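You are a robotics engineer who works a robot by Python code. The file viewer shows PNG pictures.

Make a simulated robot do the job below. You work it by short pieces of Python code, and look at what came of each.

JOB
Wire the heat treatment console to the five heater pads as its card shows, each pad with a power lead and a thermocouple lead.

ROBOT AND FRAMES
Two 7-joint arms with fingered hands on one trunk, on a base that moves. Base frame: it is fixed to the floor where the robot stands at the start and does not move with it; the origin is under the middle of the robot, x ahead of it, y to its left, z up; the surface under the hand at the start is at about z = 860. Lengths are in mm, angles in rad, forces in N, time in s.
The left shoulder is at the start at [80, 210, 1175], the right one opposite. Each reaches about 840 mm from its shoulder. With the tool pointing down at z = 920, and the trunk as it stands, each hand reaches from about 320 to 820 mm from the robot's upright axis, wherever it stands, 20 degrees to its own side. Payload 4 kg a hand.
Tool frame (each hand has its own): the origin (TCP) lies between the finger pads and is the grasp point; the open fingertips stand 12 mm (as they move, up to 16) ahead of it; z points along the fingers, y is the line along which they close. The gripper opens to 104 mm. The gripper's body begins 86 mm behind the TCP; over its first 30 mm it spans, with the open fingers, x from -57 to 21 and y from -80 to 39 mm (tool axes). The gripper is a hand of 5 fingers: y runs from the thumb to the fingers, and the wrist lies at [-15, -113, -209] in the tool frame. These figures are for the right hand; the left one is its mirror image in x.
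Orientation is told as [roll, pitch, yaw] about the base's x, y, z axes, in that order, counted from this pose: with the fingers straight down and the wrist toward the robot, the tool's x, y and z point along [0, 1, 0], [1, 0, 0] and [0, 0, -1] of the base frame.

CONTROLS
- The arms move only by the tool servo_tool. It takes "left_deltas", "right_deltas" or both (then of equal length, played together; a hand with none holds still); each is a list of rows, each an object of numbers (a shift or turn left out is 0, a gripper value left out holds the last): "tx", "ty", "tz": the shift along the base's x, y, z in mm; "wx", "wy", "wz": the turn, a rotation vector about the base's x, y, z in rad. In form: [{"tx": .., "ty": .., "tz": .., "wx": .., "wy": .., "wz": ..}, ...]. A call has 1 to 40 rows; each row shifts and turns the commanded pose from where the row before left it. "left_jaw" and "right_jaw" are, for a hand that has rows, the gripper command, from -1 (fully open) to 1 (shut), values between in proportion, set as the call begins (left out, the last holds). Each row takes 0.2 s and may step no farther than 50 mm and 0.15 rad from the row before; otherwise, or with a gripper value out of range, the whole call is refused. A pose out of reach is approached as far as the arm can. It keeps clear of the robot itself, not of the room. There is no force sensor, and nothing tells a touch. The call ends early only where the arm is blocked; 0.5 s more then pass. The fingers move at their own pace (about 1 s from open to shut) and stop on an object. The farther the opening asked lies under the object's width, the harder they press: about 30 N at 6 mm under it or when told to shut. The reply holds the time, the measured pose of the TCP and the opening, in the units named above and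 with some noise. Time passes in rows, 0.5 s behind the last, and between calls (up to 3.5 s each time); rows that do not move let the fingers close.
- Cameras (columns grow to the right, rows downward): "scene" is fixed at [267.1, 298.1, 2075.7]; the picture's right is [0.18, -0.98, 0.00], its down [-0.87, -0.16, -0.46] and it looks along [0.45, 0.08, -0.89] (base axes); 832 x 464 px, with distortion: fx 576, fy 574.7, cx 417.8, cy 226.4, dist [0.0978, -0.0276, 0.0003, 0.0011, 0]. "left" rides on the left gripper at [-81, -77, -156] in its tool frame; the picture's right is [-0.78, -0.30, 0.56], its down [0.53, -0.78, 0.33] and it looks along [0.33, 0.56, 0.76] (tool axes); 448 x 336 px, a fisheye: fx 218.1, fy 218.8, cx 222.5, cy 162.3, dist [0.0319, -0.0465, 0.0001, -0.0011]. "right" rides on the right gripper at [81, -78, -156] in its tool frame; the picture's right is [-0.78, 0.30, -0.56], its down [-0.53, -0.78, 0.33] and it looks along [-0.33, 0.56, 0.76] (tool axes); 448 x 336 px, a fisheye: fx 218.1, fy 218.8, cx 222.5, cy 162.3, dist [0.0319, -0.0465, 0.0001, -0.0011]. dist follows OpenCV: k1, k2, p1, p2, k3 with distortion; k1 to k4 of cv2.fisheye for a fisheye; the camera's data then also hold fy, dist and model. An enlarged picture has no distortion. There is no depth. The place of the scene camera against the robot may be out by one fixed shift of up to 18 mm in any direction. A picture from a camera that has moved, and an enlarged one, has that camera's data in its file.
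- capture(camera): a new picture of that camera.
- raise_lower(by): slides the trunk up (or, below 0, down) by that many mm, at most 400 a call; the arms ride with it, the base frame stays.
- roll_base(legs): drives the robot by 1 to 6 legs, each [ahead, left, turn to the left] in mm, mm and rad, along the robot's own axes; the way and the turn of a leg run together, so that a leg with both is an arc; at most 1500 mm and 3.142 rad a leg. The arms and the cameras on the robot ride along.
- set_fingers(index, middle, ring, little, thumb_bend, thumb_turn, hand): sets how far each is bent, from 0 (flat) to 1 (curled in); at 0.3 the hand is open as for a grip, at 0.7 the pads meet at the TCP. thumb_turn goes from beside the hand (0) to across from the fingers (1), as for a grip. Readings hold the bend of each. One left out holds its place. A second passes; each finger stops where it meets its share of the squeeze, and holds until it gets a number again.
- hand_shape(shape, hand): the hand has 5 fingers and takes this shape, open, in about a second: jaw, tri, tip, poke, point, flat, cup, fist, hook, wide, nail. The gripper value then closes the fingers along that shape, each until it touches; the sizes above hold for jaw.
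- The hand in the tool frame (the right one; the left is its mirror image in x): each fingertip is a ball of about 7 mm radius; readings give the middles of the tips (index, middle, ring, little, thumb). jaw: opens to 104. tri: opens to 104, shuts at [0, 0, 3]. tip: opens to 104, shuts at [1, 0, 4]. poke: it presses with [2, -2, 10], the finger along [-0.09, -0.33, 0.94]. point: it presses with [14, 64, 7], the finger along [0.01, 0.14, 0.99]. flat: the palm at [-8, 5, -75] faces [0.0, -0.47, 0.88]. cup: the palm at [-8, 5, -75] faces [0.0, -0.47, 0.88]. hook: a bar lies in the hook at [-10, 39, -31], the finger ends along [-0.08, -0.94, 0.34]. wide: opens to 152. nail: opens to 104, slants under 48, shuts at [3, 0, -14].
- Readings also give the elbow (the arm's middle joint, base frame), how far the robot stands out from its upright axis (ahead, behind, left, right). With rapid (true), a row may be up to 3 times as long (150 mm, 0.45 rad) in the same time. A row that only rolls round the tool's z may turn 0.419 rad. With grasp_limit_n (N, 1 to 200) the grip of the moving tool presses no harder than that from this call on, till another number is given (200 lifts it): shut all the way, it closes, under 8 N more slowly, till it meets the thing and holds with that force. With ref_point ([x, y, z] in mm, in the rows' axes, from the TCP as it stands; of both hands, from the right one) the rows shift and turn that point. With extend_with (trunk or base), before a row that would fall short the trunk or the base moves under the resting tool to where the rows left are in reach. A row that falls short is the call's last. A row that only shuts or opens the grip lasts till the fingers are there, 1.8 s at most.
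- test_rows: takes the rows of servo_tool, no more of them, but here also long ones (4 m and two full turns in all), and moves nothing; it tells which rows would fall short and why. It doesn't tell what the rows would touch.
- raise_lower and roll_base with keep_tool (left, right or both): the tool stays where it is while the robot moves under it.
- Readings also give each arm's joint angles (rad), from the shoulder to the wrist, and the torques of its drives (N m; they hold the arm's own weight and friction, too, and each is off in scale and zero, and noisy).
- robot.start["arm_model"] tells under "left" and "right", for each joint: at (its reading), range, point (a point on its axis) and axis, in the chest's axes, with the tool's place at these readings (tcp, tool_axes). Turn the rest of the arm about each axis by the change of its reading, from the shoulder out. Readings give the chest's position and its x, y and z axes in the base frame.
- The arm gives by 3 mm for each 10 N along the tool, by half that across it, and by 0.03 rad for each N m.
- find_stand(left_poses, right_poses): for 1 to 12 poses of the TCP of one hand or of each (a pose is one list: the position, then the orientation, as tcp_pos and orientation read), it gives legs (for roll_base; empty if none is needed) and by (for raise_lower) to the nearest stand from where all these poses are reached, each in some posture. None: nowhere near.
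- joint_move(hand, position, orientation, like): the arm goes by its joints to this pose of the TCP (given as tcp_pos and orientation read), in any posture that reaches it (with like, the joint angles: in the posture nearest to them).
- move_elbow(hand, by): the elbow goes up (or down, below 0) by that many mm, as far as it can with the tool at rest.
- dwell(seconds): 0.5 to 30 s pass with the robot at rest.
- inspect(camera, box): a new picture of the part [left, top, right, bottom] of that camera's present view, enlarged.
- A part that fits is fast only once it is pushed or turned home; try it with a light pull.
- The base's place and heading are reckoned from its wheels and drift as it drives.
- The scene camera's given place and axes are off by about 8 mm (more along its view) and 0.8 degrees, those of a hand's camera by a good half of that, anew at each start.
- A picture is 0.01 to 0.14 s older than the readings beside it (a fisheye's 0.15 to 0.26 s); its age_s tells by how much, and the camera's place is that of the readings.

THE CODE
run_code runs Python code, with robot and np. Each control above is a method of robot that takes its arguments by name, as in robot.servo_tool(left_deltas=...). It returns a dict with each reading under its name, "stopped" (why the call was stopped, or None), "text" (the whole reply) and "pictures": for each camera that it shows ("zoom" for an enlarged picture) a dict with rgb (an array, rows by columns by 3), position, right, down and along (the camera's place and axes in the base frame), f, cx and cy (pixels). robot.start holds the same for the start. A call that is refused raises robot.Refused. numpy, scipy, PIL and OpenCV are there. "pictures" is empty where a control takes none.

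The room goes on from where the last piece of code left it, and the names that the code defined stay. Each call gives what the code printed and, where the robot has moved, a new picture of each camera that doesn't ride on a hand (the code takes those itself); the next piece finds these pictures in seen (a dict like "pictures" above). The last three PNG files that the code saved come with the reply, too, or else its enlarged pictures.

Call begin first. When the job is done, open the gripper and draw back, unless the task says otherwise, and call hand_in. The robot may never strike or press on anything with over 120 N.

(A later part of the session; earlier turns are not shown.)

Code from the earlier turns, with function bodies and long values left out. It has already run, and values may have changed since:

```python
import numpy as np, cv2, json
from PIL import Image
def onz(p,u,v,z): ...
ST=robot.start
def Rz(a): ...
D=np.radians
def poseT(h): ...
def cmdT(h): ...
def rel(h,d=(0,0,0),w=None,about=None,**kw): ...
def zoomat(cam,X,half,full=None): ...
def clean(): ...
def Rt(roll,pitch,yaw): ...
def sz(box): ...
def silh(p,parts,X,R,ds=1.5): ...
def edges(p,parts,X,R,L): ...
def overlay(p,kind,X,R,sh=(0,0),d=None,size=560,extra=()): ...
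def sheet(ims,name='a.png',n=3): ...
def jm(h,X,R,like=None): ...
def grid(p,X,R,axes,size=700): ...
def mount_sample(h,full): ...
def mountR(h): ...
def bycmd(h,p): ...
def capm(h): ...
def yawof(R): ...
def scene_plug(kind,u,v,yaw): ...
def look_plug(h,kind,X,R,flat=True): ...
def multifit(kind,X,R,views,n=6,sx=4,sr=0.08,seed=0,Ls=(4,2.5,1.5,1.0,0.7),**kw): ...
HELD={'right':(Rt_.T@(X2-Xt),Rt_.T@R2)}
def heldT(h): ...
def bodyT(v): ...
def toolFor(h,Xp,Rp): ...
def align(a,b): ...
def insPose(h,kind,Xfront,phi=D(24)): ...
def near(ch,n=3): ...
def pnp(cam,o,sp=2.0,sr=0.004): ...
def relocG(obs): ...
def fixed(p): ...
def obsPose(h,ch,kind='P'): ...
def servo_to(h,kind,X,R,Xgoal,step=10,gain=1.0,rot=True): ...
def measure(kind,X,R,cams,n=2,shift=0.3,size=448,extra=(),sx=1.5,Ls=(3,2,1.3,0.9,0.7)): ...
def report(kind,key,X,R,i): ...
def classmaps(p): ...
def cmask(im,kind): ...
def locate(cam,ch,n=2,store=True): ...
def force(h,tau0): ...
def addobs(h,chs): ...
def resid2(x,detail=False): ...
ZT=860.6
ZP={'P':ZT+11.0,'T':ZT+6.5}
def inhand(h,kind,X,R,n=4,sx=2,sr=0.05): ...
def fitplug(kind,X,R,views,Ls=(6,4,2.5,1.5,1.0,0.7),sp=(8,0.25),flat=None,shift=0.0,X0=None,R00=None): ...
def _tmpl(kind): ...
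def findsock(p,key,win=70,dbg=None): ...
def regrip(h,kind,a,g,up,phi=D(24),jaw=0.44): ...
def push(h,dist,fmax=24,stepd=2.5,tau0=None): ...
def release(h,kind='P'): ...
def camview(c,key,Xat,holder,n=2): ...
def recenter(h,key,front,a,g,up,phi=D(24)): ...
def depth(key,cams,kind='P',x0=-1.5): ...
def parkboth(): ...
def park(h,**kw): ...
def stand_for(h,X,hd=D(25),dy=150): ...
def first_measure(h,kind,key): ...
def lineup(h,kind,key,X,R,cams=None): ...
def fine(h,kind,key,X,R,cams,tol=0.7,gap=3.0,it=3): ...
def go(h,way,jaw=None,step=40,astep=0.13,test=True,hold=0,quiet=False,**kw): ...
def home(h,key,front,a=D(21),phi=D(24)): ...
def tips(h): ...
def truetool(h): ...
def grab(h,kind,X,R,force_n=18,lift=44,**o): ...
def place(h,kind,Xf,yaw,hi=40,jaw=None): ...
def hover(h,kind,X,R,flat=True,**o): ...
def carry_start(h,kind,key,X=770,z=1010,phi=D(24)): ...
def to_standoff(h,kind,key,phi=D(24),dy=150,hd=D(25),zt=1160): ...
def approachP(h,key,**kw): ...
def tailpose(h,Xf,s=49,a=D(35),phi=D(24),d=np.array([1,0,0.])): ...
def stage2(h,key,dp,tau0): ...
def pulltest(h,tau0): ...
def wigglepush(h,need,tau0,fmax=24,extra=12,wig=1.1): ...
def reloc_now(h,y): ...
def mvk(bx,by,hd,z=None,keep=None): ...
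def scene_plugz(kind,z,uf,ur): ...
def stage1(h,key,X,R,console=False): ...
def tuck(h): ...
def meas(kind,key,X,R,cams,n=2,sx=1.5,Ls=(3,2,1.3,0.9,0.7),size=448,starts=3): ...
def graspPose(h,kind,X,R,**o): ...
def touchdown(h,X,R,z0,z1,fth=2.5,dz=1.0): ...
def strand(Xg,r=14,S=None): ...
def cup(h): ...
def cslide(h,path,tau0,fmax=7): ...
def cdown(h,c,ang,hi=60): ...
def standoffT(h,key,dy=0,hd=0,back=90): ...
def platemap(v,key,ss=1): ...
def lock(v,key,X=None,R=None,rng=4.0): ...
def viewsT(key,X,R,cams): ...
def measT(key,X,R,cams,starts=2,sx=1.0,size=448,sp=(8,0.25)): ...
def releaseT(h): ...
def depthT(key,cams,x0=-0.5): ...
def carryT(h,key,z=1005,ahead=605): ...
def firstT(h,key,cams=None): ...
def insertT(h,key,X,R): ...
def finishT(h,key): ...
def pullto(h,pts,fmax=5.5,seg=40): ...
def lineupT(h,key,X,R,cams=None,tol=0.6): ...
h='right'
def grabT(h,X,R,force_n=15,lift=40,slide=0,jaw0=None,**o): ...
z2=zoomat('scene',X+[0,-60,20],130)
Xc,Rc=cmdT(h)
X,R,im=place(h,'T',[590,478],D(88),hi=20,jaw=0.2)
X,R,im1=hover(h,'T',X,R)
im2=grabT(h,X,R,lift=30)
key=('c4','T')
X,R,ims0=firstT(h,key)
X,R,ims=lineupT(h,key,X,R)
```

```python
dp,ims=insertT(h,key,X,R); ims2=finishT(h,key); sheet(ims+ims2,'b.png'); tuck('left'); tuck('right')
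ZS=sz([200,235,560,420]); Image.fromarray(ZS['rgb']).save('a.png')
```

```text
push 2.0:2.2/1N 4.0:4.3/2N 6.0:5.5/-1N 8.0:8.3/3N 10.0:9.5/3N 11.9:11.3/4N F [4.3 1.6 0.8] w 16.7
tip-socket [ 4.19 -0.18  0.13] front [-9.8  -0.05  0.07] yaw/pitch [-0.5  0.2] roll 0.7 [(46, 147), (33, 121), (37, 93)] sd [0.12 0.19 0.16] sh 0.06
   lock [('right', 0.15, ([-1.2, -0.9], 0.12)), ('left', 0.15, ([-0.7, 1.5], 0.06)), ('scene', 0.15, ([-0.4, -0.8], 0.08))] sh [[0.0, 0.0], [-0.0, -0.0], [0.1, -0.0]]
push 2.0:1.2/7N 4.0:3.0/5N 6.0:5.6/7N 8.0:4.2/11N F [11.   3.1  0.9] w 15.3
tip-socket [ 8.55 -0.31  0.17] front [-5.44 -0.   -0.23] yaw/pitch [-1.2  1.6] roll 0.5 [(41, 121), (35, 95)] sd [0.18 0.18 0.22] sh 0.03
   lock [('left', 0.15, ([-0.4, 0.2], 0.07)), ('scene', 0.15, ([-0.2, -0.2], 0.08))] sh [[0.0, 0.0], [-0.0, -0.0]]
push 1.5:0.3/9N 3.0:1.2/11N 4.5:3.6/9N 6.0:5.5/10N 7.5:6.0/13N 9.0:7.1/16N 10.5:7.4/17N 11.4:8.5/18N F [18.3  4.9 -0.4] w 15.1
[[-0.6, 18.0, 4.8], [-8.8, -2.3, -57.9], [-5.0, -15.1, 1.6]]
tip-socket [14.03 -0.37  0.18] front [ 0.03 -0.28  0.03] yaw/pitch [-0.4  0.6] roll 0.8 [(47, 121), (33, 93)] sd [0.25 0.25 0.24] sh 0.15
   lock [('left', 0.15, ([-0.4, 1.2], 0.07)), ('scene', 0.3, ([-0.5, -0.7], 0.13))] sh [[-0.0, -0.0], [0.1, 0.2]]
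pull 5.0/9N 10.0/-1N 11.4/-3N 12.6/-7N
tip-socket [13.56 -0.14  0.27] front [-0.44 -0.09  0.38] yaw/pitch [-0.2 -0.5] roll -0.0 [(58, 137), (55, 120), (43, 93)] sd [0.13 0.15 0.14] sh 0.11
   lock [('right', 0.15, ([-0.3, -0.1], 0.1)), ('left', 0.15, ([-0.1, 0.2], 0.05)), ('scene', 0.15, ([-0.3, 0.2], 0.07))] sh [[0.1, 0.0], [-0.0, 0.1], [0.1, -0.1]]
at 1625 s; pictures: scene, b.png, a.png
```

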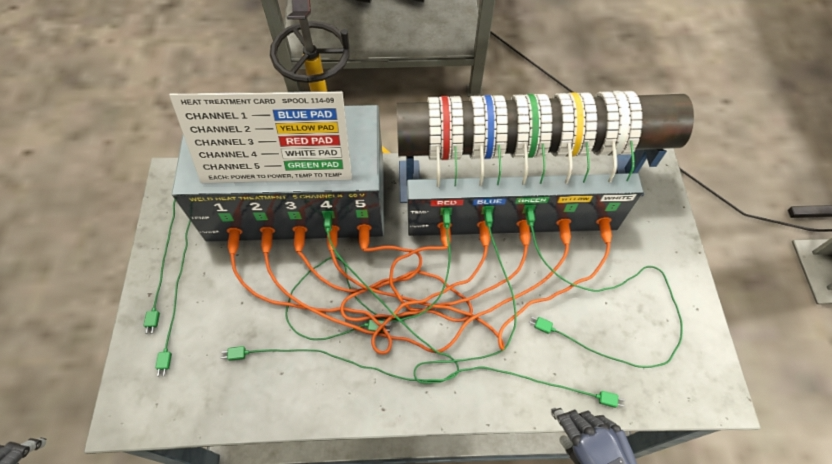

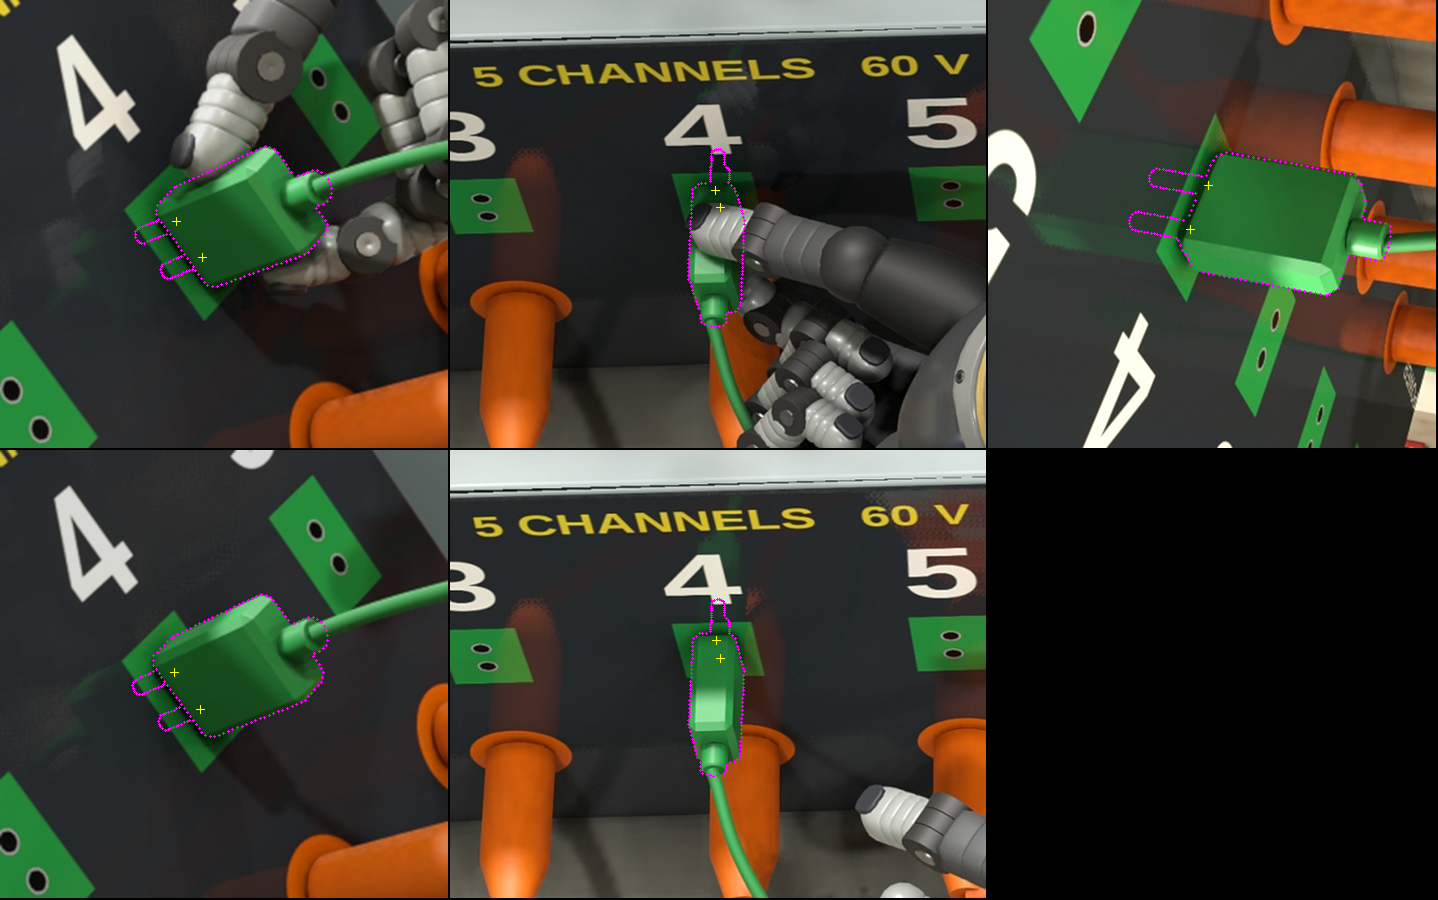

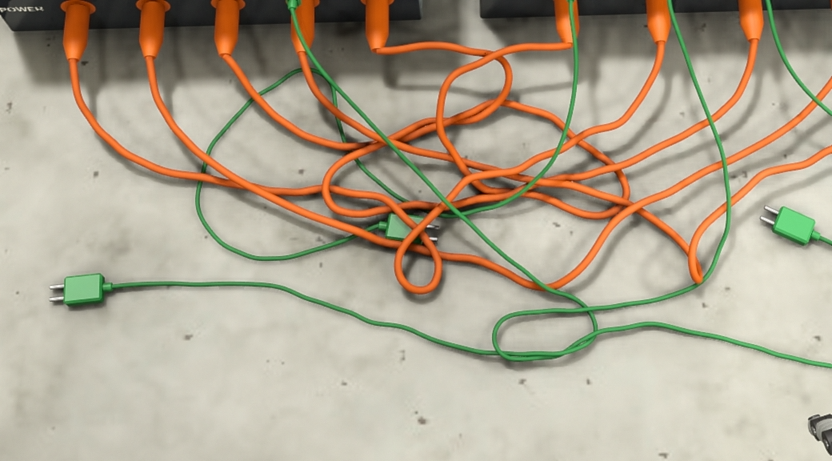

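```python
h='left'; mvk(120,400,0,1160)
go(h,[([760,520,1020],Rt(0,-0.7,-0.2))],hold=2); reloc_now(h,500)
c,ang=strand(onz(ZS,300,255,ZT+2)); print(c,np.degrees(ang))
tau0=cdown(h,c,ang); ok=cslide(h,[c+[0,40]],tau0,fmax=6); z1=sz([240,280,420,370])
if ok: ok=cslide(h,[c+[2,80]],tau0,fmax=6)
z2=sz([240,280,420,370]); sheet([z1['rgb'],z2['rgb']],n=1)
```

```text
stand [ 120.268  399.509    0.003 1162.9  ]
reloc: too few 2
[695.483 404.799] 104.42804028627441
touch 13.8:13.2/-1.1 12.6:11.8/-1.3 11.4:11.7/-2.0 10.2:11.6/-3.7
pinch [[-2.4, 2.0, 4.1], [9.1, -3.7, -53.4], [-0.2, -3.8, 3.4]] [-1.109  0.248 -3.089]
slid [-1.065  1.799 -3.349]
slid [-0.529  1.662 -5.94 ]
at 1641 s; pictures: scene, a.png
```

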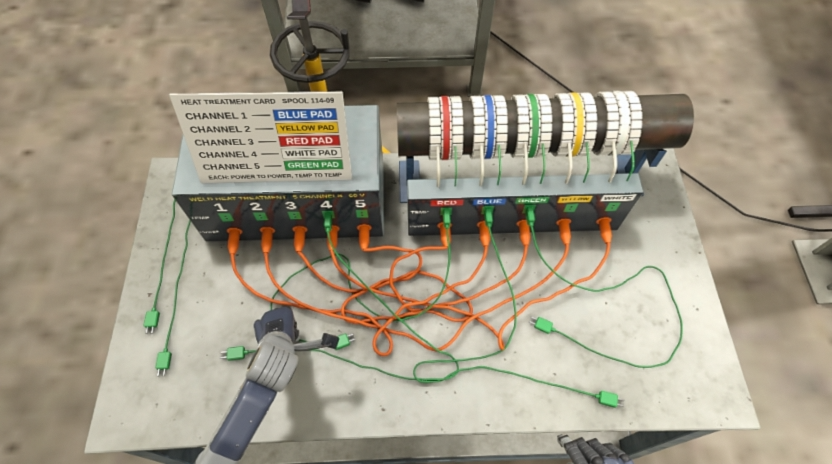

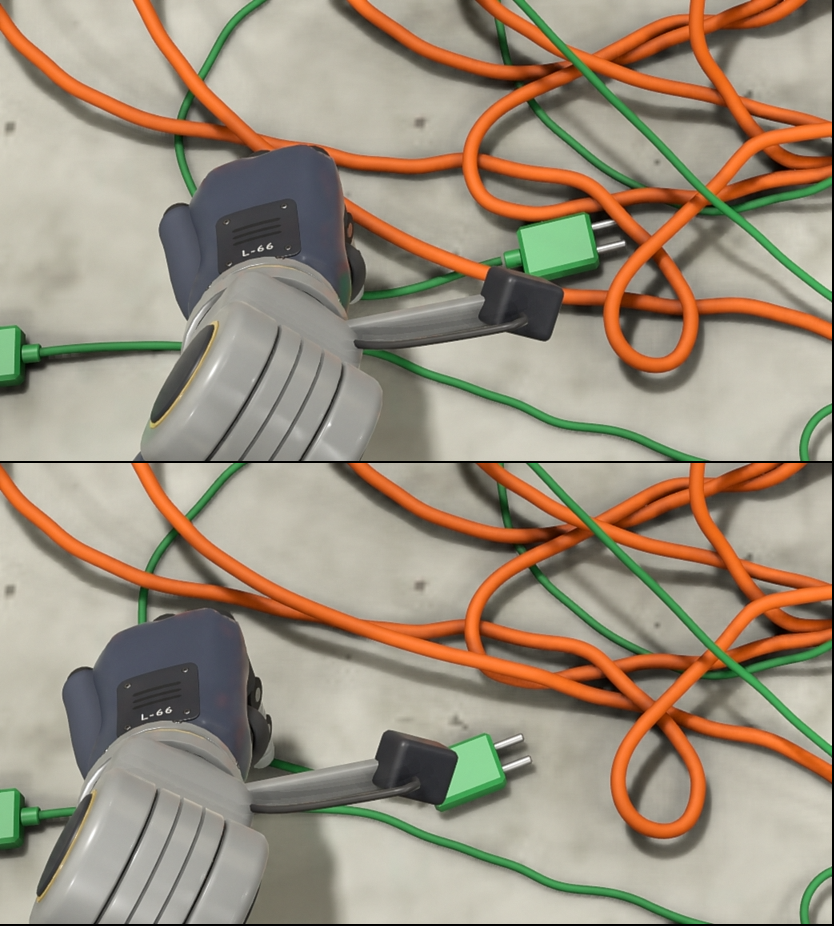

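```python
cup(h); rel(h,(0,70,50))
ZS=sz([240,280,420,370]); Image.fromarray(ZS['rgb']).save('b.png')
X,R,im0=scene_plugz('T',ZS,(497,293),(430,316))
X,R,im1=hover(h,'T',X,R); sheet([im0,im1])
```

```text
scene plug [681.726 360.924 867.097] -79.5539265551723 [(5, 152)]
hover [-3.768 -2.582 -0.005] -11.4 [(12, 148)]
Traceback (most recent call last):
  File "code182", line 4, in <module>
    X,R,im1=hover(h,'T',X,R); sheet([im0,im1])
            ~~~~~^^^^^^^^^^^
  File "code79", line 12, in hover
    if i['inl'][0][0]<35: sheet([overlay(z,kind,X2,R2)]); raise RuntimeError('poor fit')
                                                          ^^^^^^^^^^^^^^^^^^^^^^^^^^^^^^
RuntimeError: poor fit
at 1648 s; pictures: scene, b.png, a.png
```

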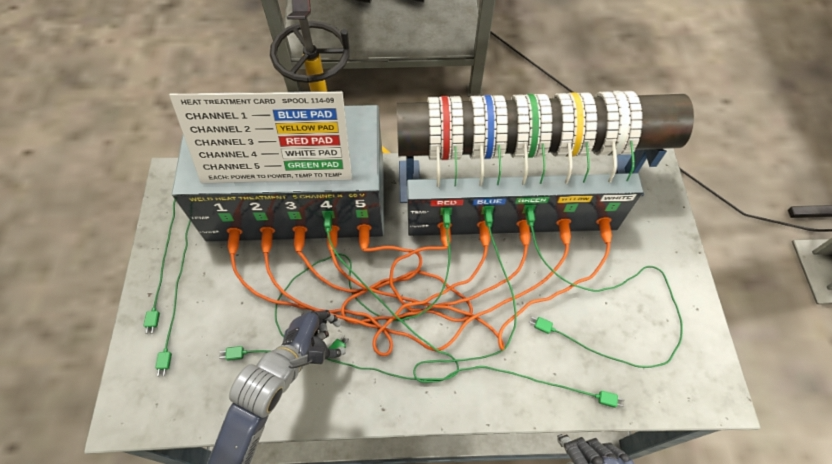

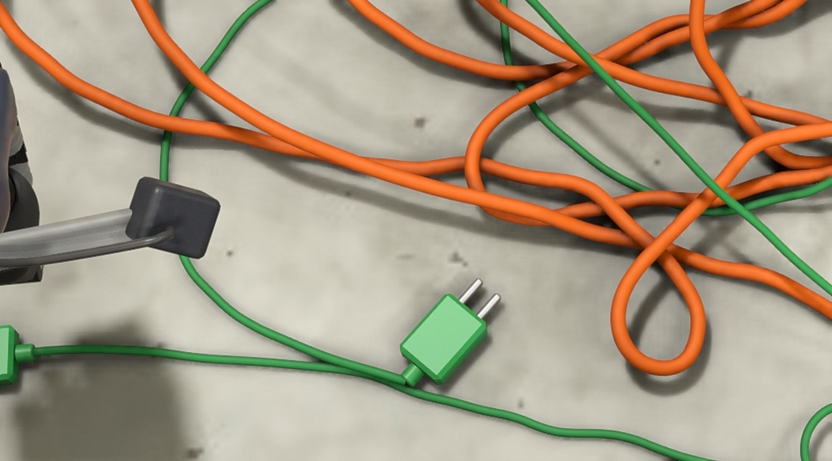

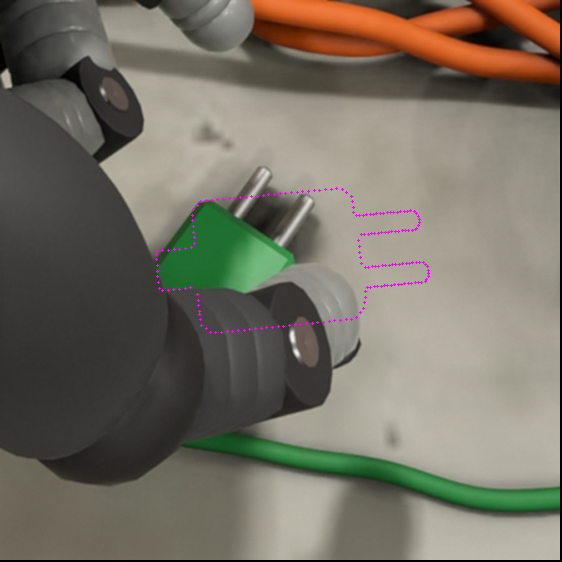

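```python
A=onz(ZS,466,309,ZP['T']); B=onz(ZS,421,364,ZP['T']); R=Rz(np.arctan2(A[1]-B[1],A[0]-B[0]))
X,R,i=multifit('T',A,R,[ZS],n=5,sx=3,flat=ZP['T']); print(X,np.degrees(yawof(R)),i['inl'])
X,R,im1=hover(h,'T',X,R); im2=grabT(h,X,R,lift=20); z2=zoomat('scene',X+[0,0,20],130); sheet([im1,im2,z2['rgb']],n=2)
```

```text
[682.737 379.99  867.094] -40.8528958694534 [(72, 148)]
hover [ 1.194 -0.78   0.007] -0.2 [(46, 148)]
hover2 [-0.499 -0.904  0.037] [(50, 146)] at [683.433 378.307 867.138] [ 0.751 -0.66  -0.001]
down [-1.017  3.238  2.249] [-0.473  0.658 -2.916]
w 19.7 [[-0.6, 14.3, 2.9], [7.9, -3.1, -51.1], [-1.8, -19.7, 4.0]] [-0.418  0.573 -2.64 ]
tips [[-1.2, 16.0, 4.0], [7.7, -2.0, -57.8], [-0.1, -18.9, 2.6]]
in hand [-12.5  -0.6  17.2] dir [-0.818 -0.033  0.574] tilt 35.0 moved [ 0.2  0.1 -2.9] [(52, 145)] w 18.3
pinch centre in plug frame [-17.6  -1.5   4.6] roll 0.1
at 1659 s; pictures: scene, a.png
```

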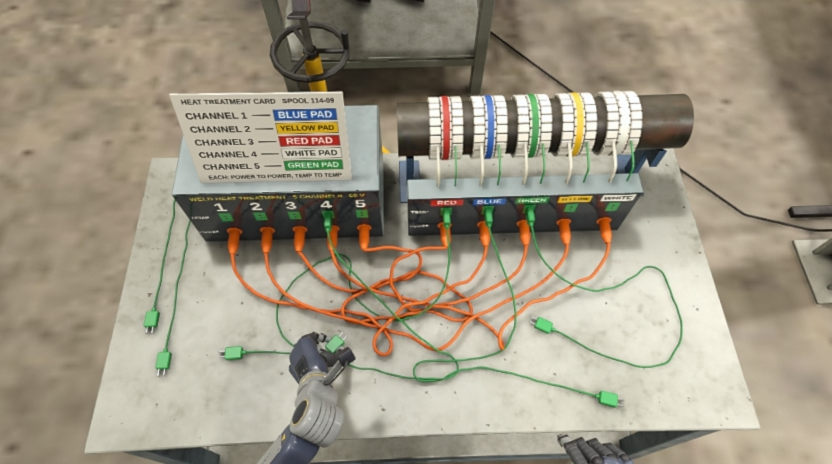

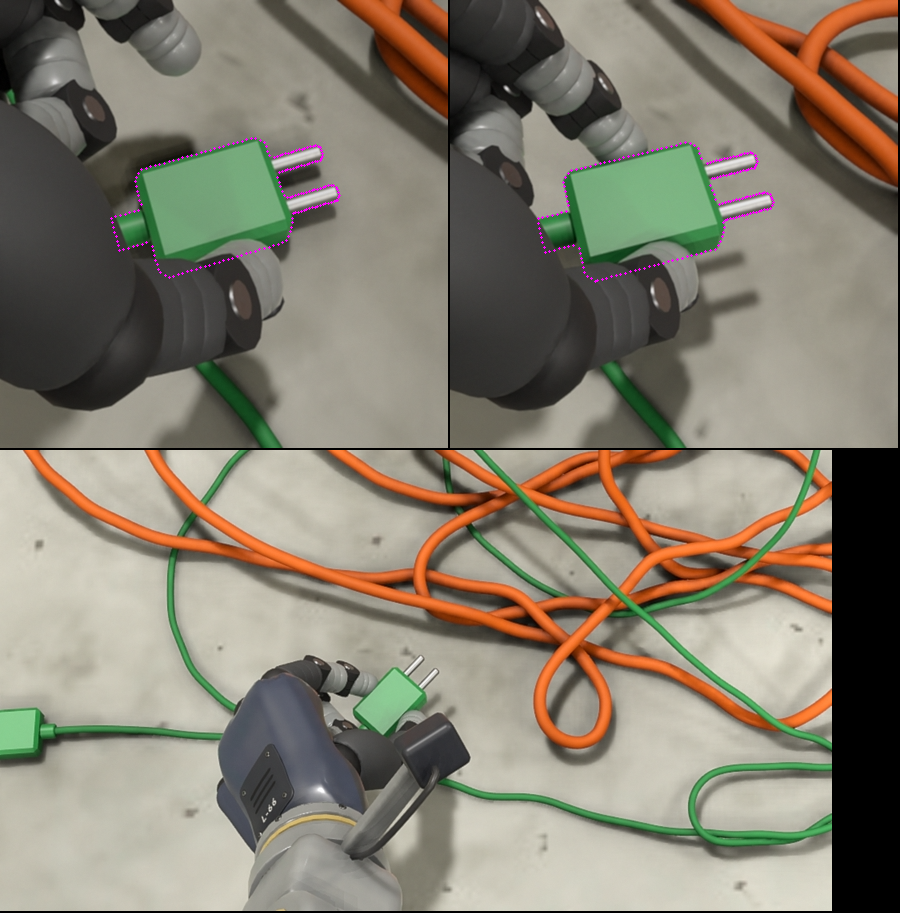

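```python
key=('c3','T'); pullto(h,[[610,385,930]])
carryT(h,key); standoffT(h,key); X,R,ims0=firstT(h,key); X,R,ims=lineupT(h,key,X,R); sheet(ims0+ims)
```

```text
pulled [[-2.0, 1.0, 0.0], [3.0, -1.0, -1.0]]
stand [ 158.926  478.39     0.006 1162.5  ]
q [-0.382  0.866  0.492  1.272  0.377 -1.55   2.234]
reloc [-0.003  0.967  1.578] [4, 4] cost 0.8
in hand [-12.2  -0.6  18.2] dir [-0.811 -0.05   0.583] tilt 35.7 moved [ 0.4 -0.9  0.1] [(65, 147)] w 15.8
tip-socket [-77.11   2.1   13.17] front [-91.11   2.02  12.89] yaw/pitch [0.3 1.2] roll -0.6 [(59, 146), (88, 136), (74, 97)] sd [0.16 0.2  0.18] sh 0.12
   sig [('left', 0.25), ('right', 0.25), ('scene', 0.25)]
pinch in plug frame [-16.5  -1.    2.2]
tip-socket [-28.92   1.16   2.35] front [-42.92   1.16   2.22] yaw/pitch [0.  0.5] roll -0.4 [(73, 146), (71, 123), (76, 98)] sd [0.25 0.24 0.32] sh 0.17
   sig [('left', 0.5), ('right', 0.5), ('scene', 0.25)]
F [-0.527 -0.356  1.5  ]
camera at full depth X 894 z 1054
tip-socket [-6.25  0.59 -0.08] front [-20.25   0.57  -0.05] yaw/pitch [ 0.1 -0.1] roll -0.2 [(41, 148), (51, 117), (62, 97)] sd [0.13 0.14 0.12] sh 0.25
   lock [('left', 0.15, ([0.3, 0.3], 0.12)), ('right', 0.15, ([0.9, 1.2], 0.07)), ('scene', 0.15, ([0.7, -0.1], 0.1))] sh [[0.0, -0.1], [-0.1, -0.2], [0.2, -0.1]]
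F [ 1.273 -0.584  2.181]
at 1677 s; pictures: scene, a.png
```

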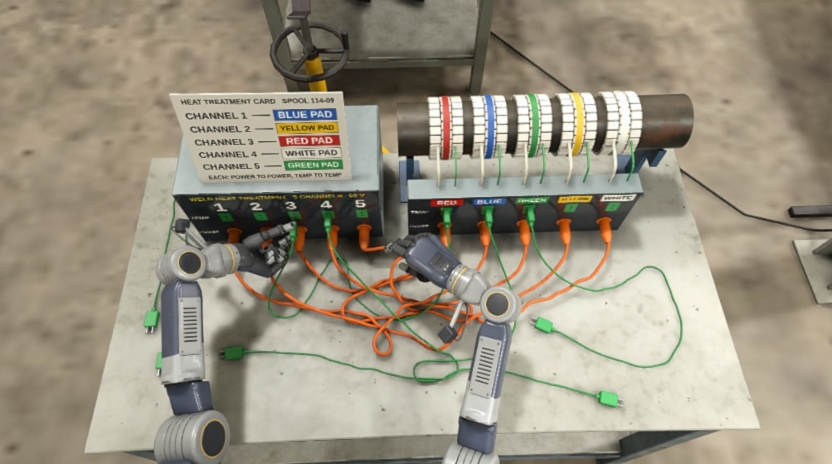

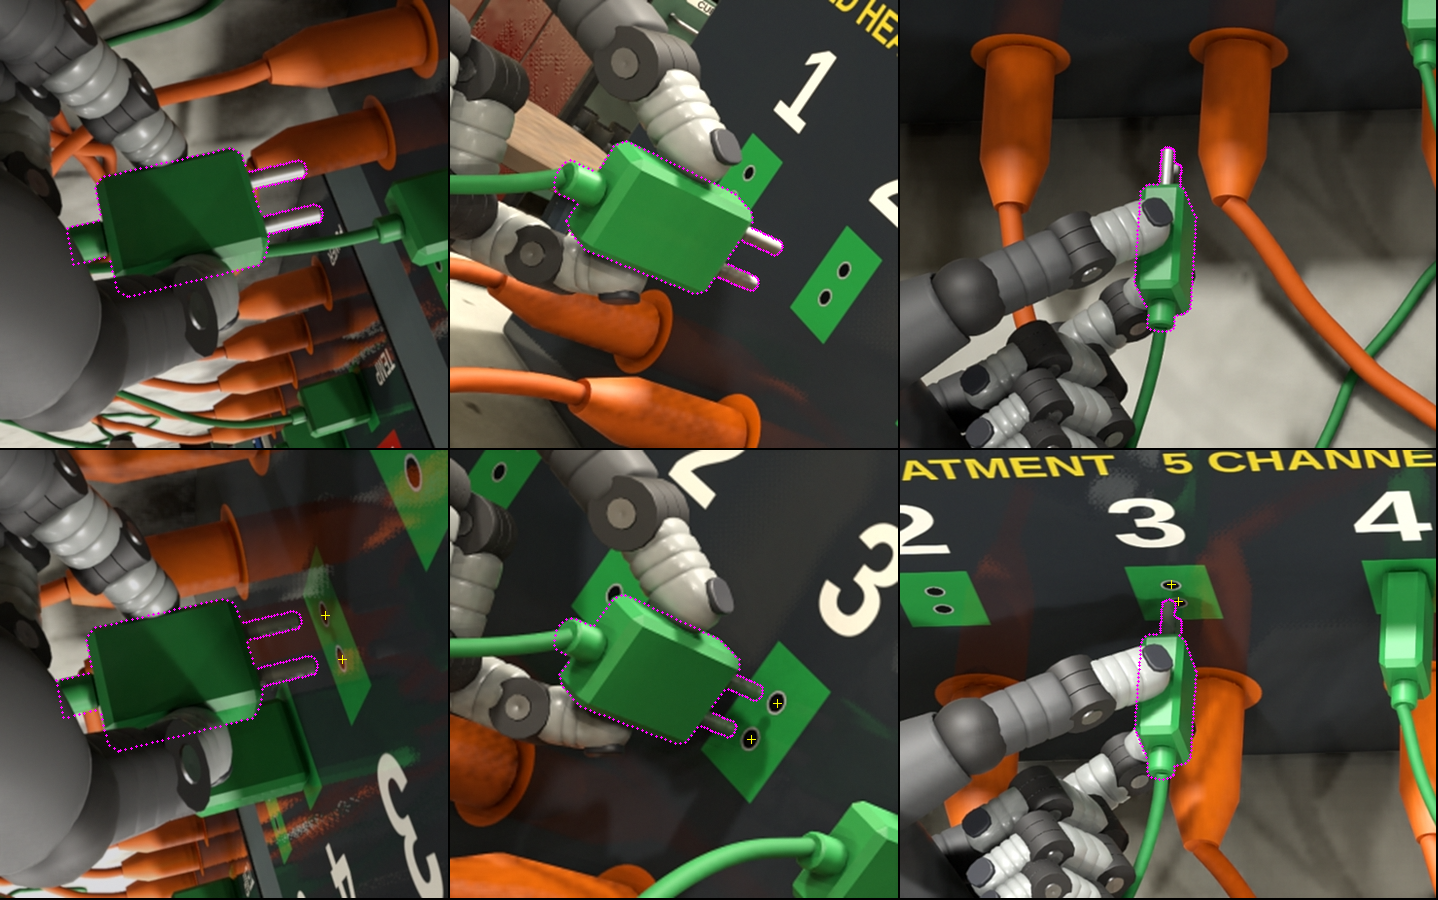

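```python
dp,ims=insertT(h,key,X,R); ims2=finishT(h,key); sheet(ims+ims2,'b.png'); tuck('left'); tuck('right')
ZS=sz([430,220,720,420]); Image.fromarray(ZS['rgb']).save('a.png')
```

```text
push 2.0:2.5/1N 4.0:5.5/2N 6.0:7.4/2N 8.0:8.7/3N 10.0:10.8/3N 12.0:11.7/5N 12.2:11.8/5N F [ 4.8 -0.8  1.1] w 17.2
tip-socket [ 3.97 -0.1   0.18] front [-10.03  -0.18   0.38] yaw/pitch [ 0.3 -0.8] roll 0.1 [(22, 148), (48, 123), (47, 97)] sd [0.16 0.18 0.18] sh 0.11
   lock [('left', 0.3, ([0.7, -0.1], 0.19)), ('right', 0.15, ([0.8, 0.9], 0.06)), ('scene', 0.15, ([0.7, -0.5], 0.1))] sh [[0.1, 0.0], [-0.0, -0.0], [0.0, -0.0]]
push 2.0:2.6/5N 4.0:3.9/8N 6.0:6.1/11N F [10.9 -2.   0.3] w 14.8
tip-socket [ 8.19 -0.01  0.21] front [-5.81 -0.08 -0.14] yaw/pitch [0.3 1.4] roll -0.2 [(38, 121), (45, 96)] sd [0.19 0.19 0.25] sh 0.06
   lock [('right', 0.15, ([0.8, 0.4], 0.06)), ('scene', 0.15, ([0.7, -0.3], 0.11))] sh [[-0.1, -0.0], [0.0, -0.1]]
push 1.5:0.3/10N 3.0:0.3/14N 4.5:1.5/16N 6.0:2.3/19N F [19.  -4.5  0.2] w 14.8
[[0.1, 17.0, 4.1], [7.7, -2.0, -57.8], [3.9, -15.6, 2.1]]
tip-socket [ 9.74 -0.05  0.21] front [-4.26 -0.1  -0.19] yaw/pitch [0.2 1.6] roll -0.5 [(35, 121), (42, 97)] sd [0.2  0.2  0.26] sh 0.03
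   lock [('right', 0.15, ([1.0, 0.4], 0.07)), ('scene', 0.15, ([0.7, -0.5], 0.12))] sh [[-0.0, 0.0], [-0.0, -0.0]]
push 1.5:1.0/10N 3.0:1.5/13N 4.5:2.8/18N 6.0:3.0/18N 7.5:3.8/24N F [23.8 -6.  -1.2] w 14.9
[[0.1, 17.0, 4.1], [7.7, -2.0, -57.8], [5.3, -15.6, 2.5]]
tip-socket [13.89  0.16 -0.11] front [-0.11  0.14 -0.04] yaw/pitch [ 0.1 -0.3] roll -0.4 [(35, 119), (43, 97)] sd [0.28 0.31 0.26] sh 0.02
   lock [('right', 0.15, ([0.9, 1.2], 0.1)), ('scene', 0.3, ([0.7, -0.8], 0.14))] sh [[0.0, -0.0], [-0.0, -0.0]]
pull 5.0/13N 10.0/-3N
tip-socket [13.51 -0.28  0.11] front [-0.48 -0.17  0.14] yaw/pitch [-0.4 -0.1] roll -0.2 [(40, 140), (38, 120), (46, 97)] sd [0.13 0.16 0.17] sh 0.25
   lock [('left', 0.15, ([0.7, 1.1], 0.12)), ('right', 0.15, ([0.7, 0.1], 0.06)), ('scene', 0.15, ([0.8, -0.1], 0.07))] sh [[-0.3, -0.2], [0.1, -0.0], [-0.1, -0.1]]
at 1709 s; pictures: scene, b.png, a.png
```

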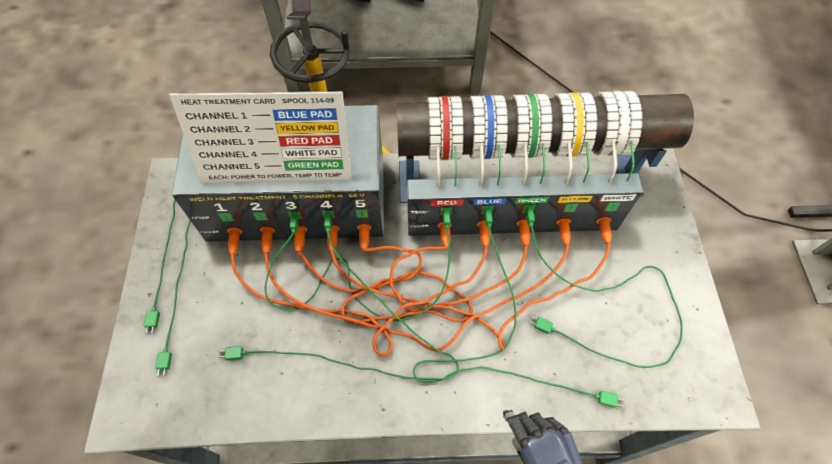

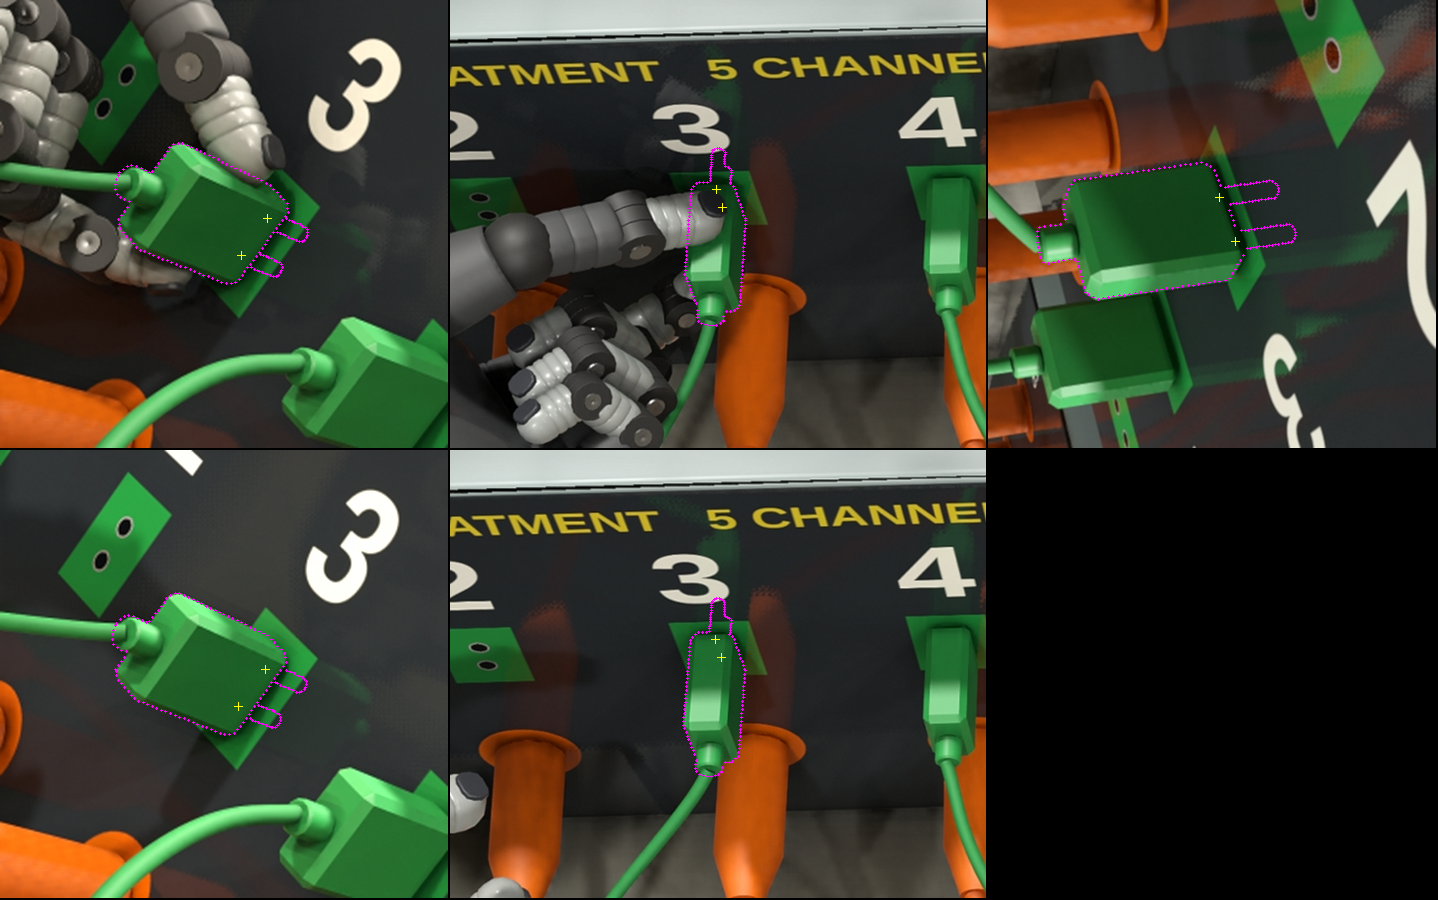

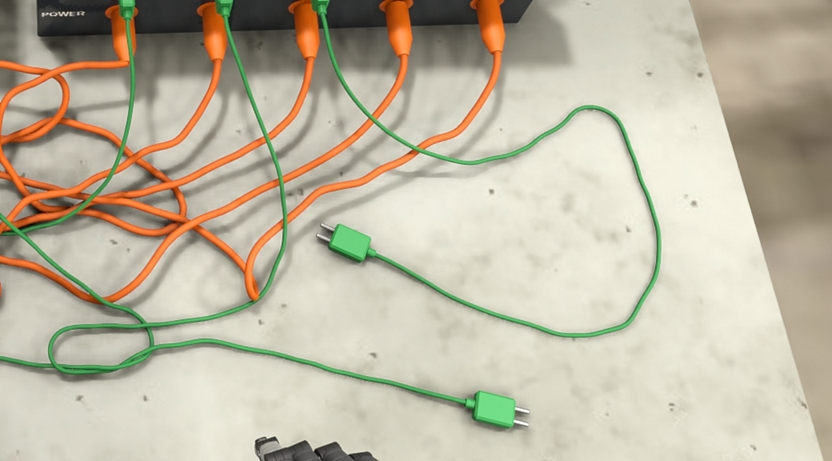

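```python
X,R,im0=scene_plugz('T',ZS,(333,235),(369,250))
mvk(120,-10,0,1160); h='right'
go(h,[([760,-190,1030],Rt(0,-0.6,0.3))],hold=2); reloc_now(h,-170)
X,R,im1=hover(h,'T',X,R); im2=grabT(h,X,R,lift=30); sheet([im0,im1,im2])
```

```text
scene plug [713.651 -36.498 867.102] 62.26452412435733 [(92, 153)]
stand [ 118.982  -13.94     0.01  1163.1  ]
reloc: too few 2
hover [0.691 3.925 0.043] -0.4 [(59, 148)]
hover2 [-0.531  1.338 -0.186] [(75, 149)] at [713.81  -31.234 866.959] [0.476 0.879 0.001]
down [-0.006 -0.314  1.253] [ 4.796  0.493 -4.416]
w 19.6 [[0.6, 16.0, 4.2], [-8.0, -3.4, -56.5], [2.0, -19.7, 2.5]] [ 1.019 -0.519 -2.661]
tips [[0.0, 15.5, 3.8], [-8.1, -2.5, -58.0], [1.3, -18.4, 3.4]]
in hand [13.4 -0.  16.5] dir [0.817 0.021 0.576] tilt 35.2 moved [ 0.9 -0.  -1.2] [(60, 145)] w 19.3
pinch centre in plug frame [-17.8   0.9   3.2] roll -2.4
at 1729 s; pictures: scene, a.png
```

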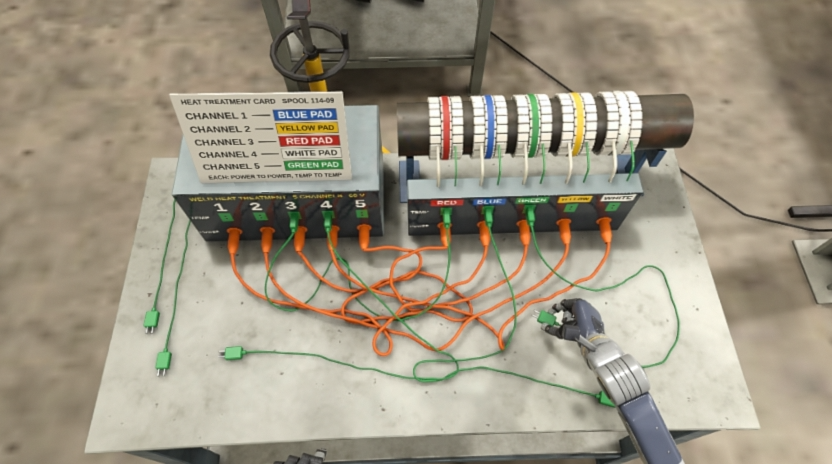

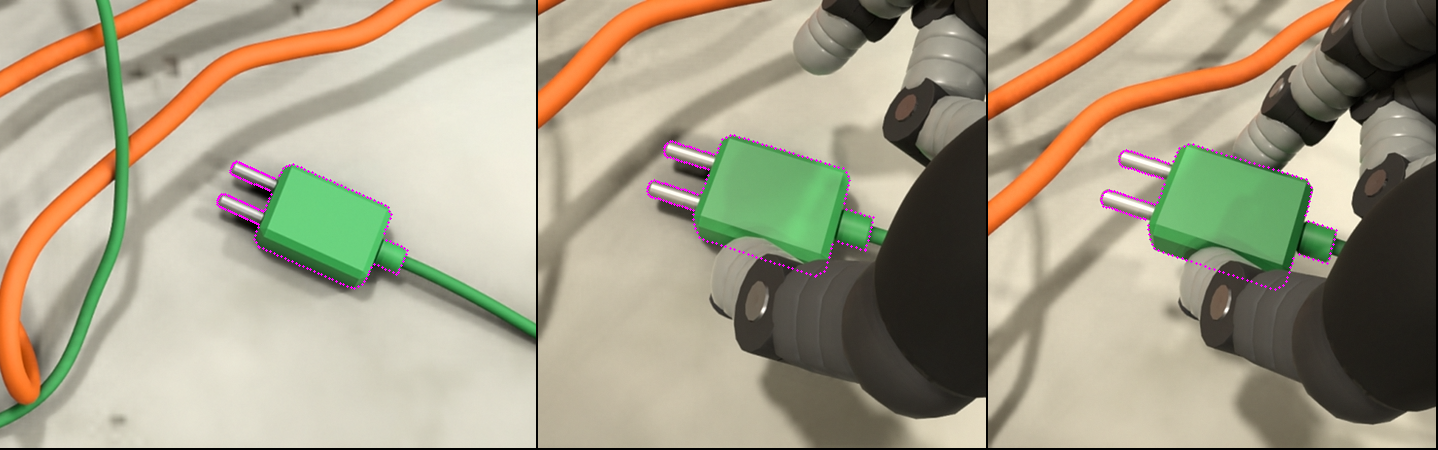

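```python
key=('c5','T'); carryT(h,key,z=1020); standoffT(h,key); X,R,ims0=firstT(h,key); X,R,ims=lineupT(h,key,X,R); sheet(ims0+ims)
```

```text
stand [ 165.066  328.982   -0.009 1161.9  ]
q [-0.272  0.77   0.264  1.316  0.565 -1.435  2.306]
reloc [-0.001 -0.02  -0.326] [2, 2] cost 0.4
in hand [12.9 -0.6 16.7] dir [ 0.801 -0.036  0.598] tilt 36.7 moved [-0.3  0.5  0.6] [(84, 146)] w 19.9
tip-socket [-77.69   0.19  14.09] front [-91.67  -0.13  13.25] yaw/pitch [1.3 3.4] roll -1.9 [(78, 146), (92, 138), (54, 84)] sd [0.23 0.24 0.32] sh 0.55
   sig [('right', 0.5), ('left', 0.5), ('scene', 0.25)]
pinch in plug frame [-15.7   0.7   2.4]
tip-socket [-29.8    1.2    2.54] front [-43.8    1.03   2.52] yaw/pitch [0.7 0.1] roll -0.3 [(64, 146), (78, 126), (52, 93)] sd [0.25 0.23 0.31] sh 0.35
   sig [('right', 0.5), ('left', 0.5), ('scene', 0.25)]
F [4.056 1.914 0.246]
camera at full depth X 893 z 1052
tip-socket [-5.12  0.74 -0.54] front [-19.12   0.71  -0.53] yaw/pitch [ 0.1 -0. ] roll -0.0 [(55, 146), (51, 116), (47, 92)] sd [0.11 0.15 0.13] sh 0.18
   lock [('right', 0.15, ([-0.2, 0.2], 0.1)), ('left', 0.15, ([0.0, 0.1], 0.06)), ('scene', 0.15, ([-0.3, -0.3], 0.08))] sh [[0.1, -0.1], [-0.2, -0.0], [0.1, 0.1]]
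F [0.89  0.466 2.299]
tip-socket [-4.07  0.92 -0.51] front [-18.07   0.8   -0.49] yaw/pitch [ 0.5 -0.1] roll 0.0 [(56, 145), (46, 118), (49, 93)] sd [0.11 0.16 0.13] sh 0.18
   lock [('right', 0.15, ([-0.6, 0.2], 0.11)), ('left', 0.15, ([-0.3, -0.1], 0.06)), ('scene', 0.15, ([-0.4, -0.3], 0.09))] sh [[0.2, 0.0], [-0.2, 0.1], [0.1, -0.0]]
tip-socket [-3.92 -0.03 -0.61] front [-17.92  -0.22  -0.58] yaw/pitch [ 0.8 -0.1] roll -0.0 [(58, 145), (57, 119), (48, 93)] sd [0.11 0.15 0.12] sh 0.17
   lock [('right', 0.15, ([-0.6, 0.5], 0.11)), ('left', 0.15, ([-0.4, -0.1], 0.06)), ('scene', 0.15, ([-0.5, -0.3], 0.09))] sh [[0.2, -0.0], [-0.1, 0.0], [0.1, -0.0]]
tip-socket [-2.69  0.06  0.4 ] front [-16.69  -0.17   0.43] yaw/pitch [ 1.  -0.1] roll -0.0 [(57, 145), (49, 118), (47, 92)] sd [0.12 0.16 0.12] sh 0.18
   lock [('right', 0.15, ([-0.2, 0.3], 0.11)), ('left', 0.15, ([-0.1, 0.1], 0.06)), ('scene', 0.15, ([-0.6, -0.2], 0.08))] sh [[0.1, -0.0], [-0.2, 0.0], [0.1, 0.1]]
at 1761 s; pictures: scene, a.png
```

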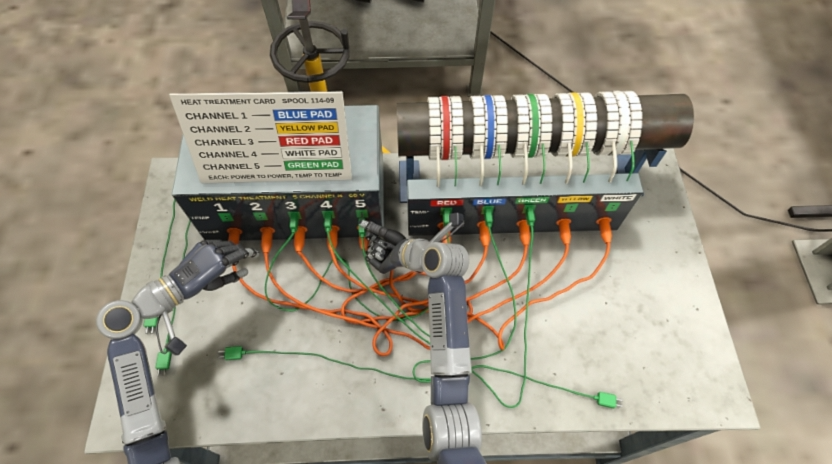

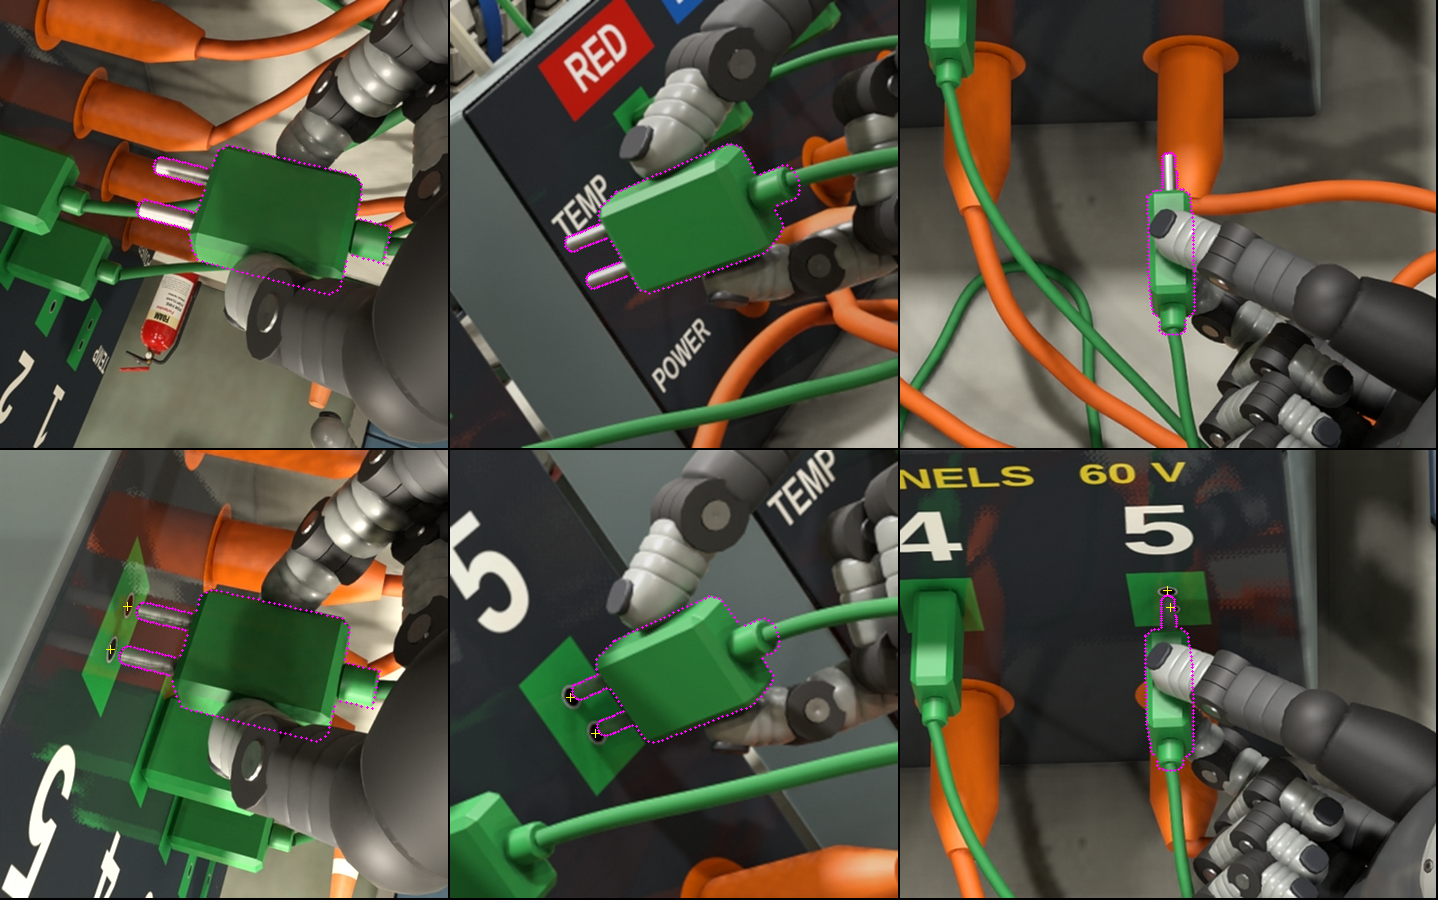

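```python
dp,ims=insertT(h,key,X,R); ims2=finishT(h,key); sheet(ims+ims2,'b.png'); tuck('left'); tuck('right')
ZS=sz([340,250,660,430]); Image.fromarray(ZS['rgb']).save('a.png'); ZL=sz([80,130,330,400]); Image.fromarray(ZL['rgb']).save('c.png')
```

```text
push 2.0:0.6/0N 4.0:4.1/2N 6.0:4.5/-0N 8.0:7.8/4N 8.7:8.0/5N F [5.1 1.1 1.3] w 19.5
tip-socket [4.12 0.04 0.25] front [-9.87  0.11  0.04] yaw/pitch [-0.3  0.8] roll 0.3 [(40, 148), (34, 117), (36, 92)] sd [0.15 0.2  0.18] sh 0.25
   lock [('right', 0.3, ([-0.8, 0.3], 0.13)), ('left', 0.15, ([-0.3, -0.3], 0.07)), ('scene', 0.15, ([0.1, -0.7], 0.07))] sh [[0.2, -0.2], [-0.1, 0.0], [0.0, 0.0]]
push 2.0:1.3/5N 4.0:3.9/7N 6.0:5.0/5N 8.0:5.4/9N F [9.4 1.9 1.2] w 17.1
tip-socket [ 8.47 -0.1   0.1 ] front [-5.52  0.25 -0.37] yaw/pitch [-1.4  1.9] roll 0.1 [(39, 121), (36, 94)] sd [0.18 0.18 0.24] sh 0.04
   lock [('left', 0.15, ([-0.3, 0.1], 0.08)), ('scene', 0.15, ([0.3, -0.4], 0.09))] sh [[0.0, -0.0], [-0.0, -0.0]]
push 1.5:0.7/12N 3.0:3.4/9N 4.5:3.0/10N 6.0:4.0/11N 7.5:4.3/14N 9.0:5.2/16N 10.5:5.4/16N 11.5:7.4/17N F [17.5  3.   0.3] w 16.8
[[0.8, 16.0, 3.9], [-8.1, -2.5, -58.0], [-5.1, -15.6, 2.3]]
tip-socket [14.39 -0.61 -0.16] front [ 0.39 -0.47 -0.13] yaw/pitch [-0.6 -0.1] roll 1.0 [(45, 121), (30, 91)] sd [0.26 0.27 0.25] sh 0.12
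   lock [('left', 0.15, ([-0.5, 1.1], 0.09)), ('scene', 0.3, ([-0.2, -1.0], 0.14))] sh [[-0.0, -0.0], [0.0, 0.1]]
pull 5.0/7N 9.6/-4N
tip-socket [13.64 -0.22  0.02] front [-0.36 -0.02  0.18] yaw/pitch [-0.8 -0.6] roll 0.1 [(59, 139), (57, 119), (39, 91)] sd [0.13 0.15 0.14] sh 0.11
   lock [('right', 0.15, ([-1.1, -0.1], 0.13)), ('left', 0.15, ([-0.6, 0.3], 0.05)), ('scene', 0.15, ([-0.1, -0.3], 0.07))] sh [[0.1, -0.0], [-0.0, 0.0], [0.0, -0.1]]
at 1793 s; pictures: scene, b.png, a.png, c.png
```

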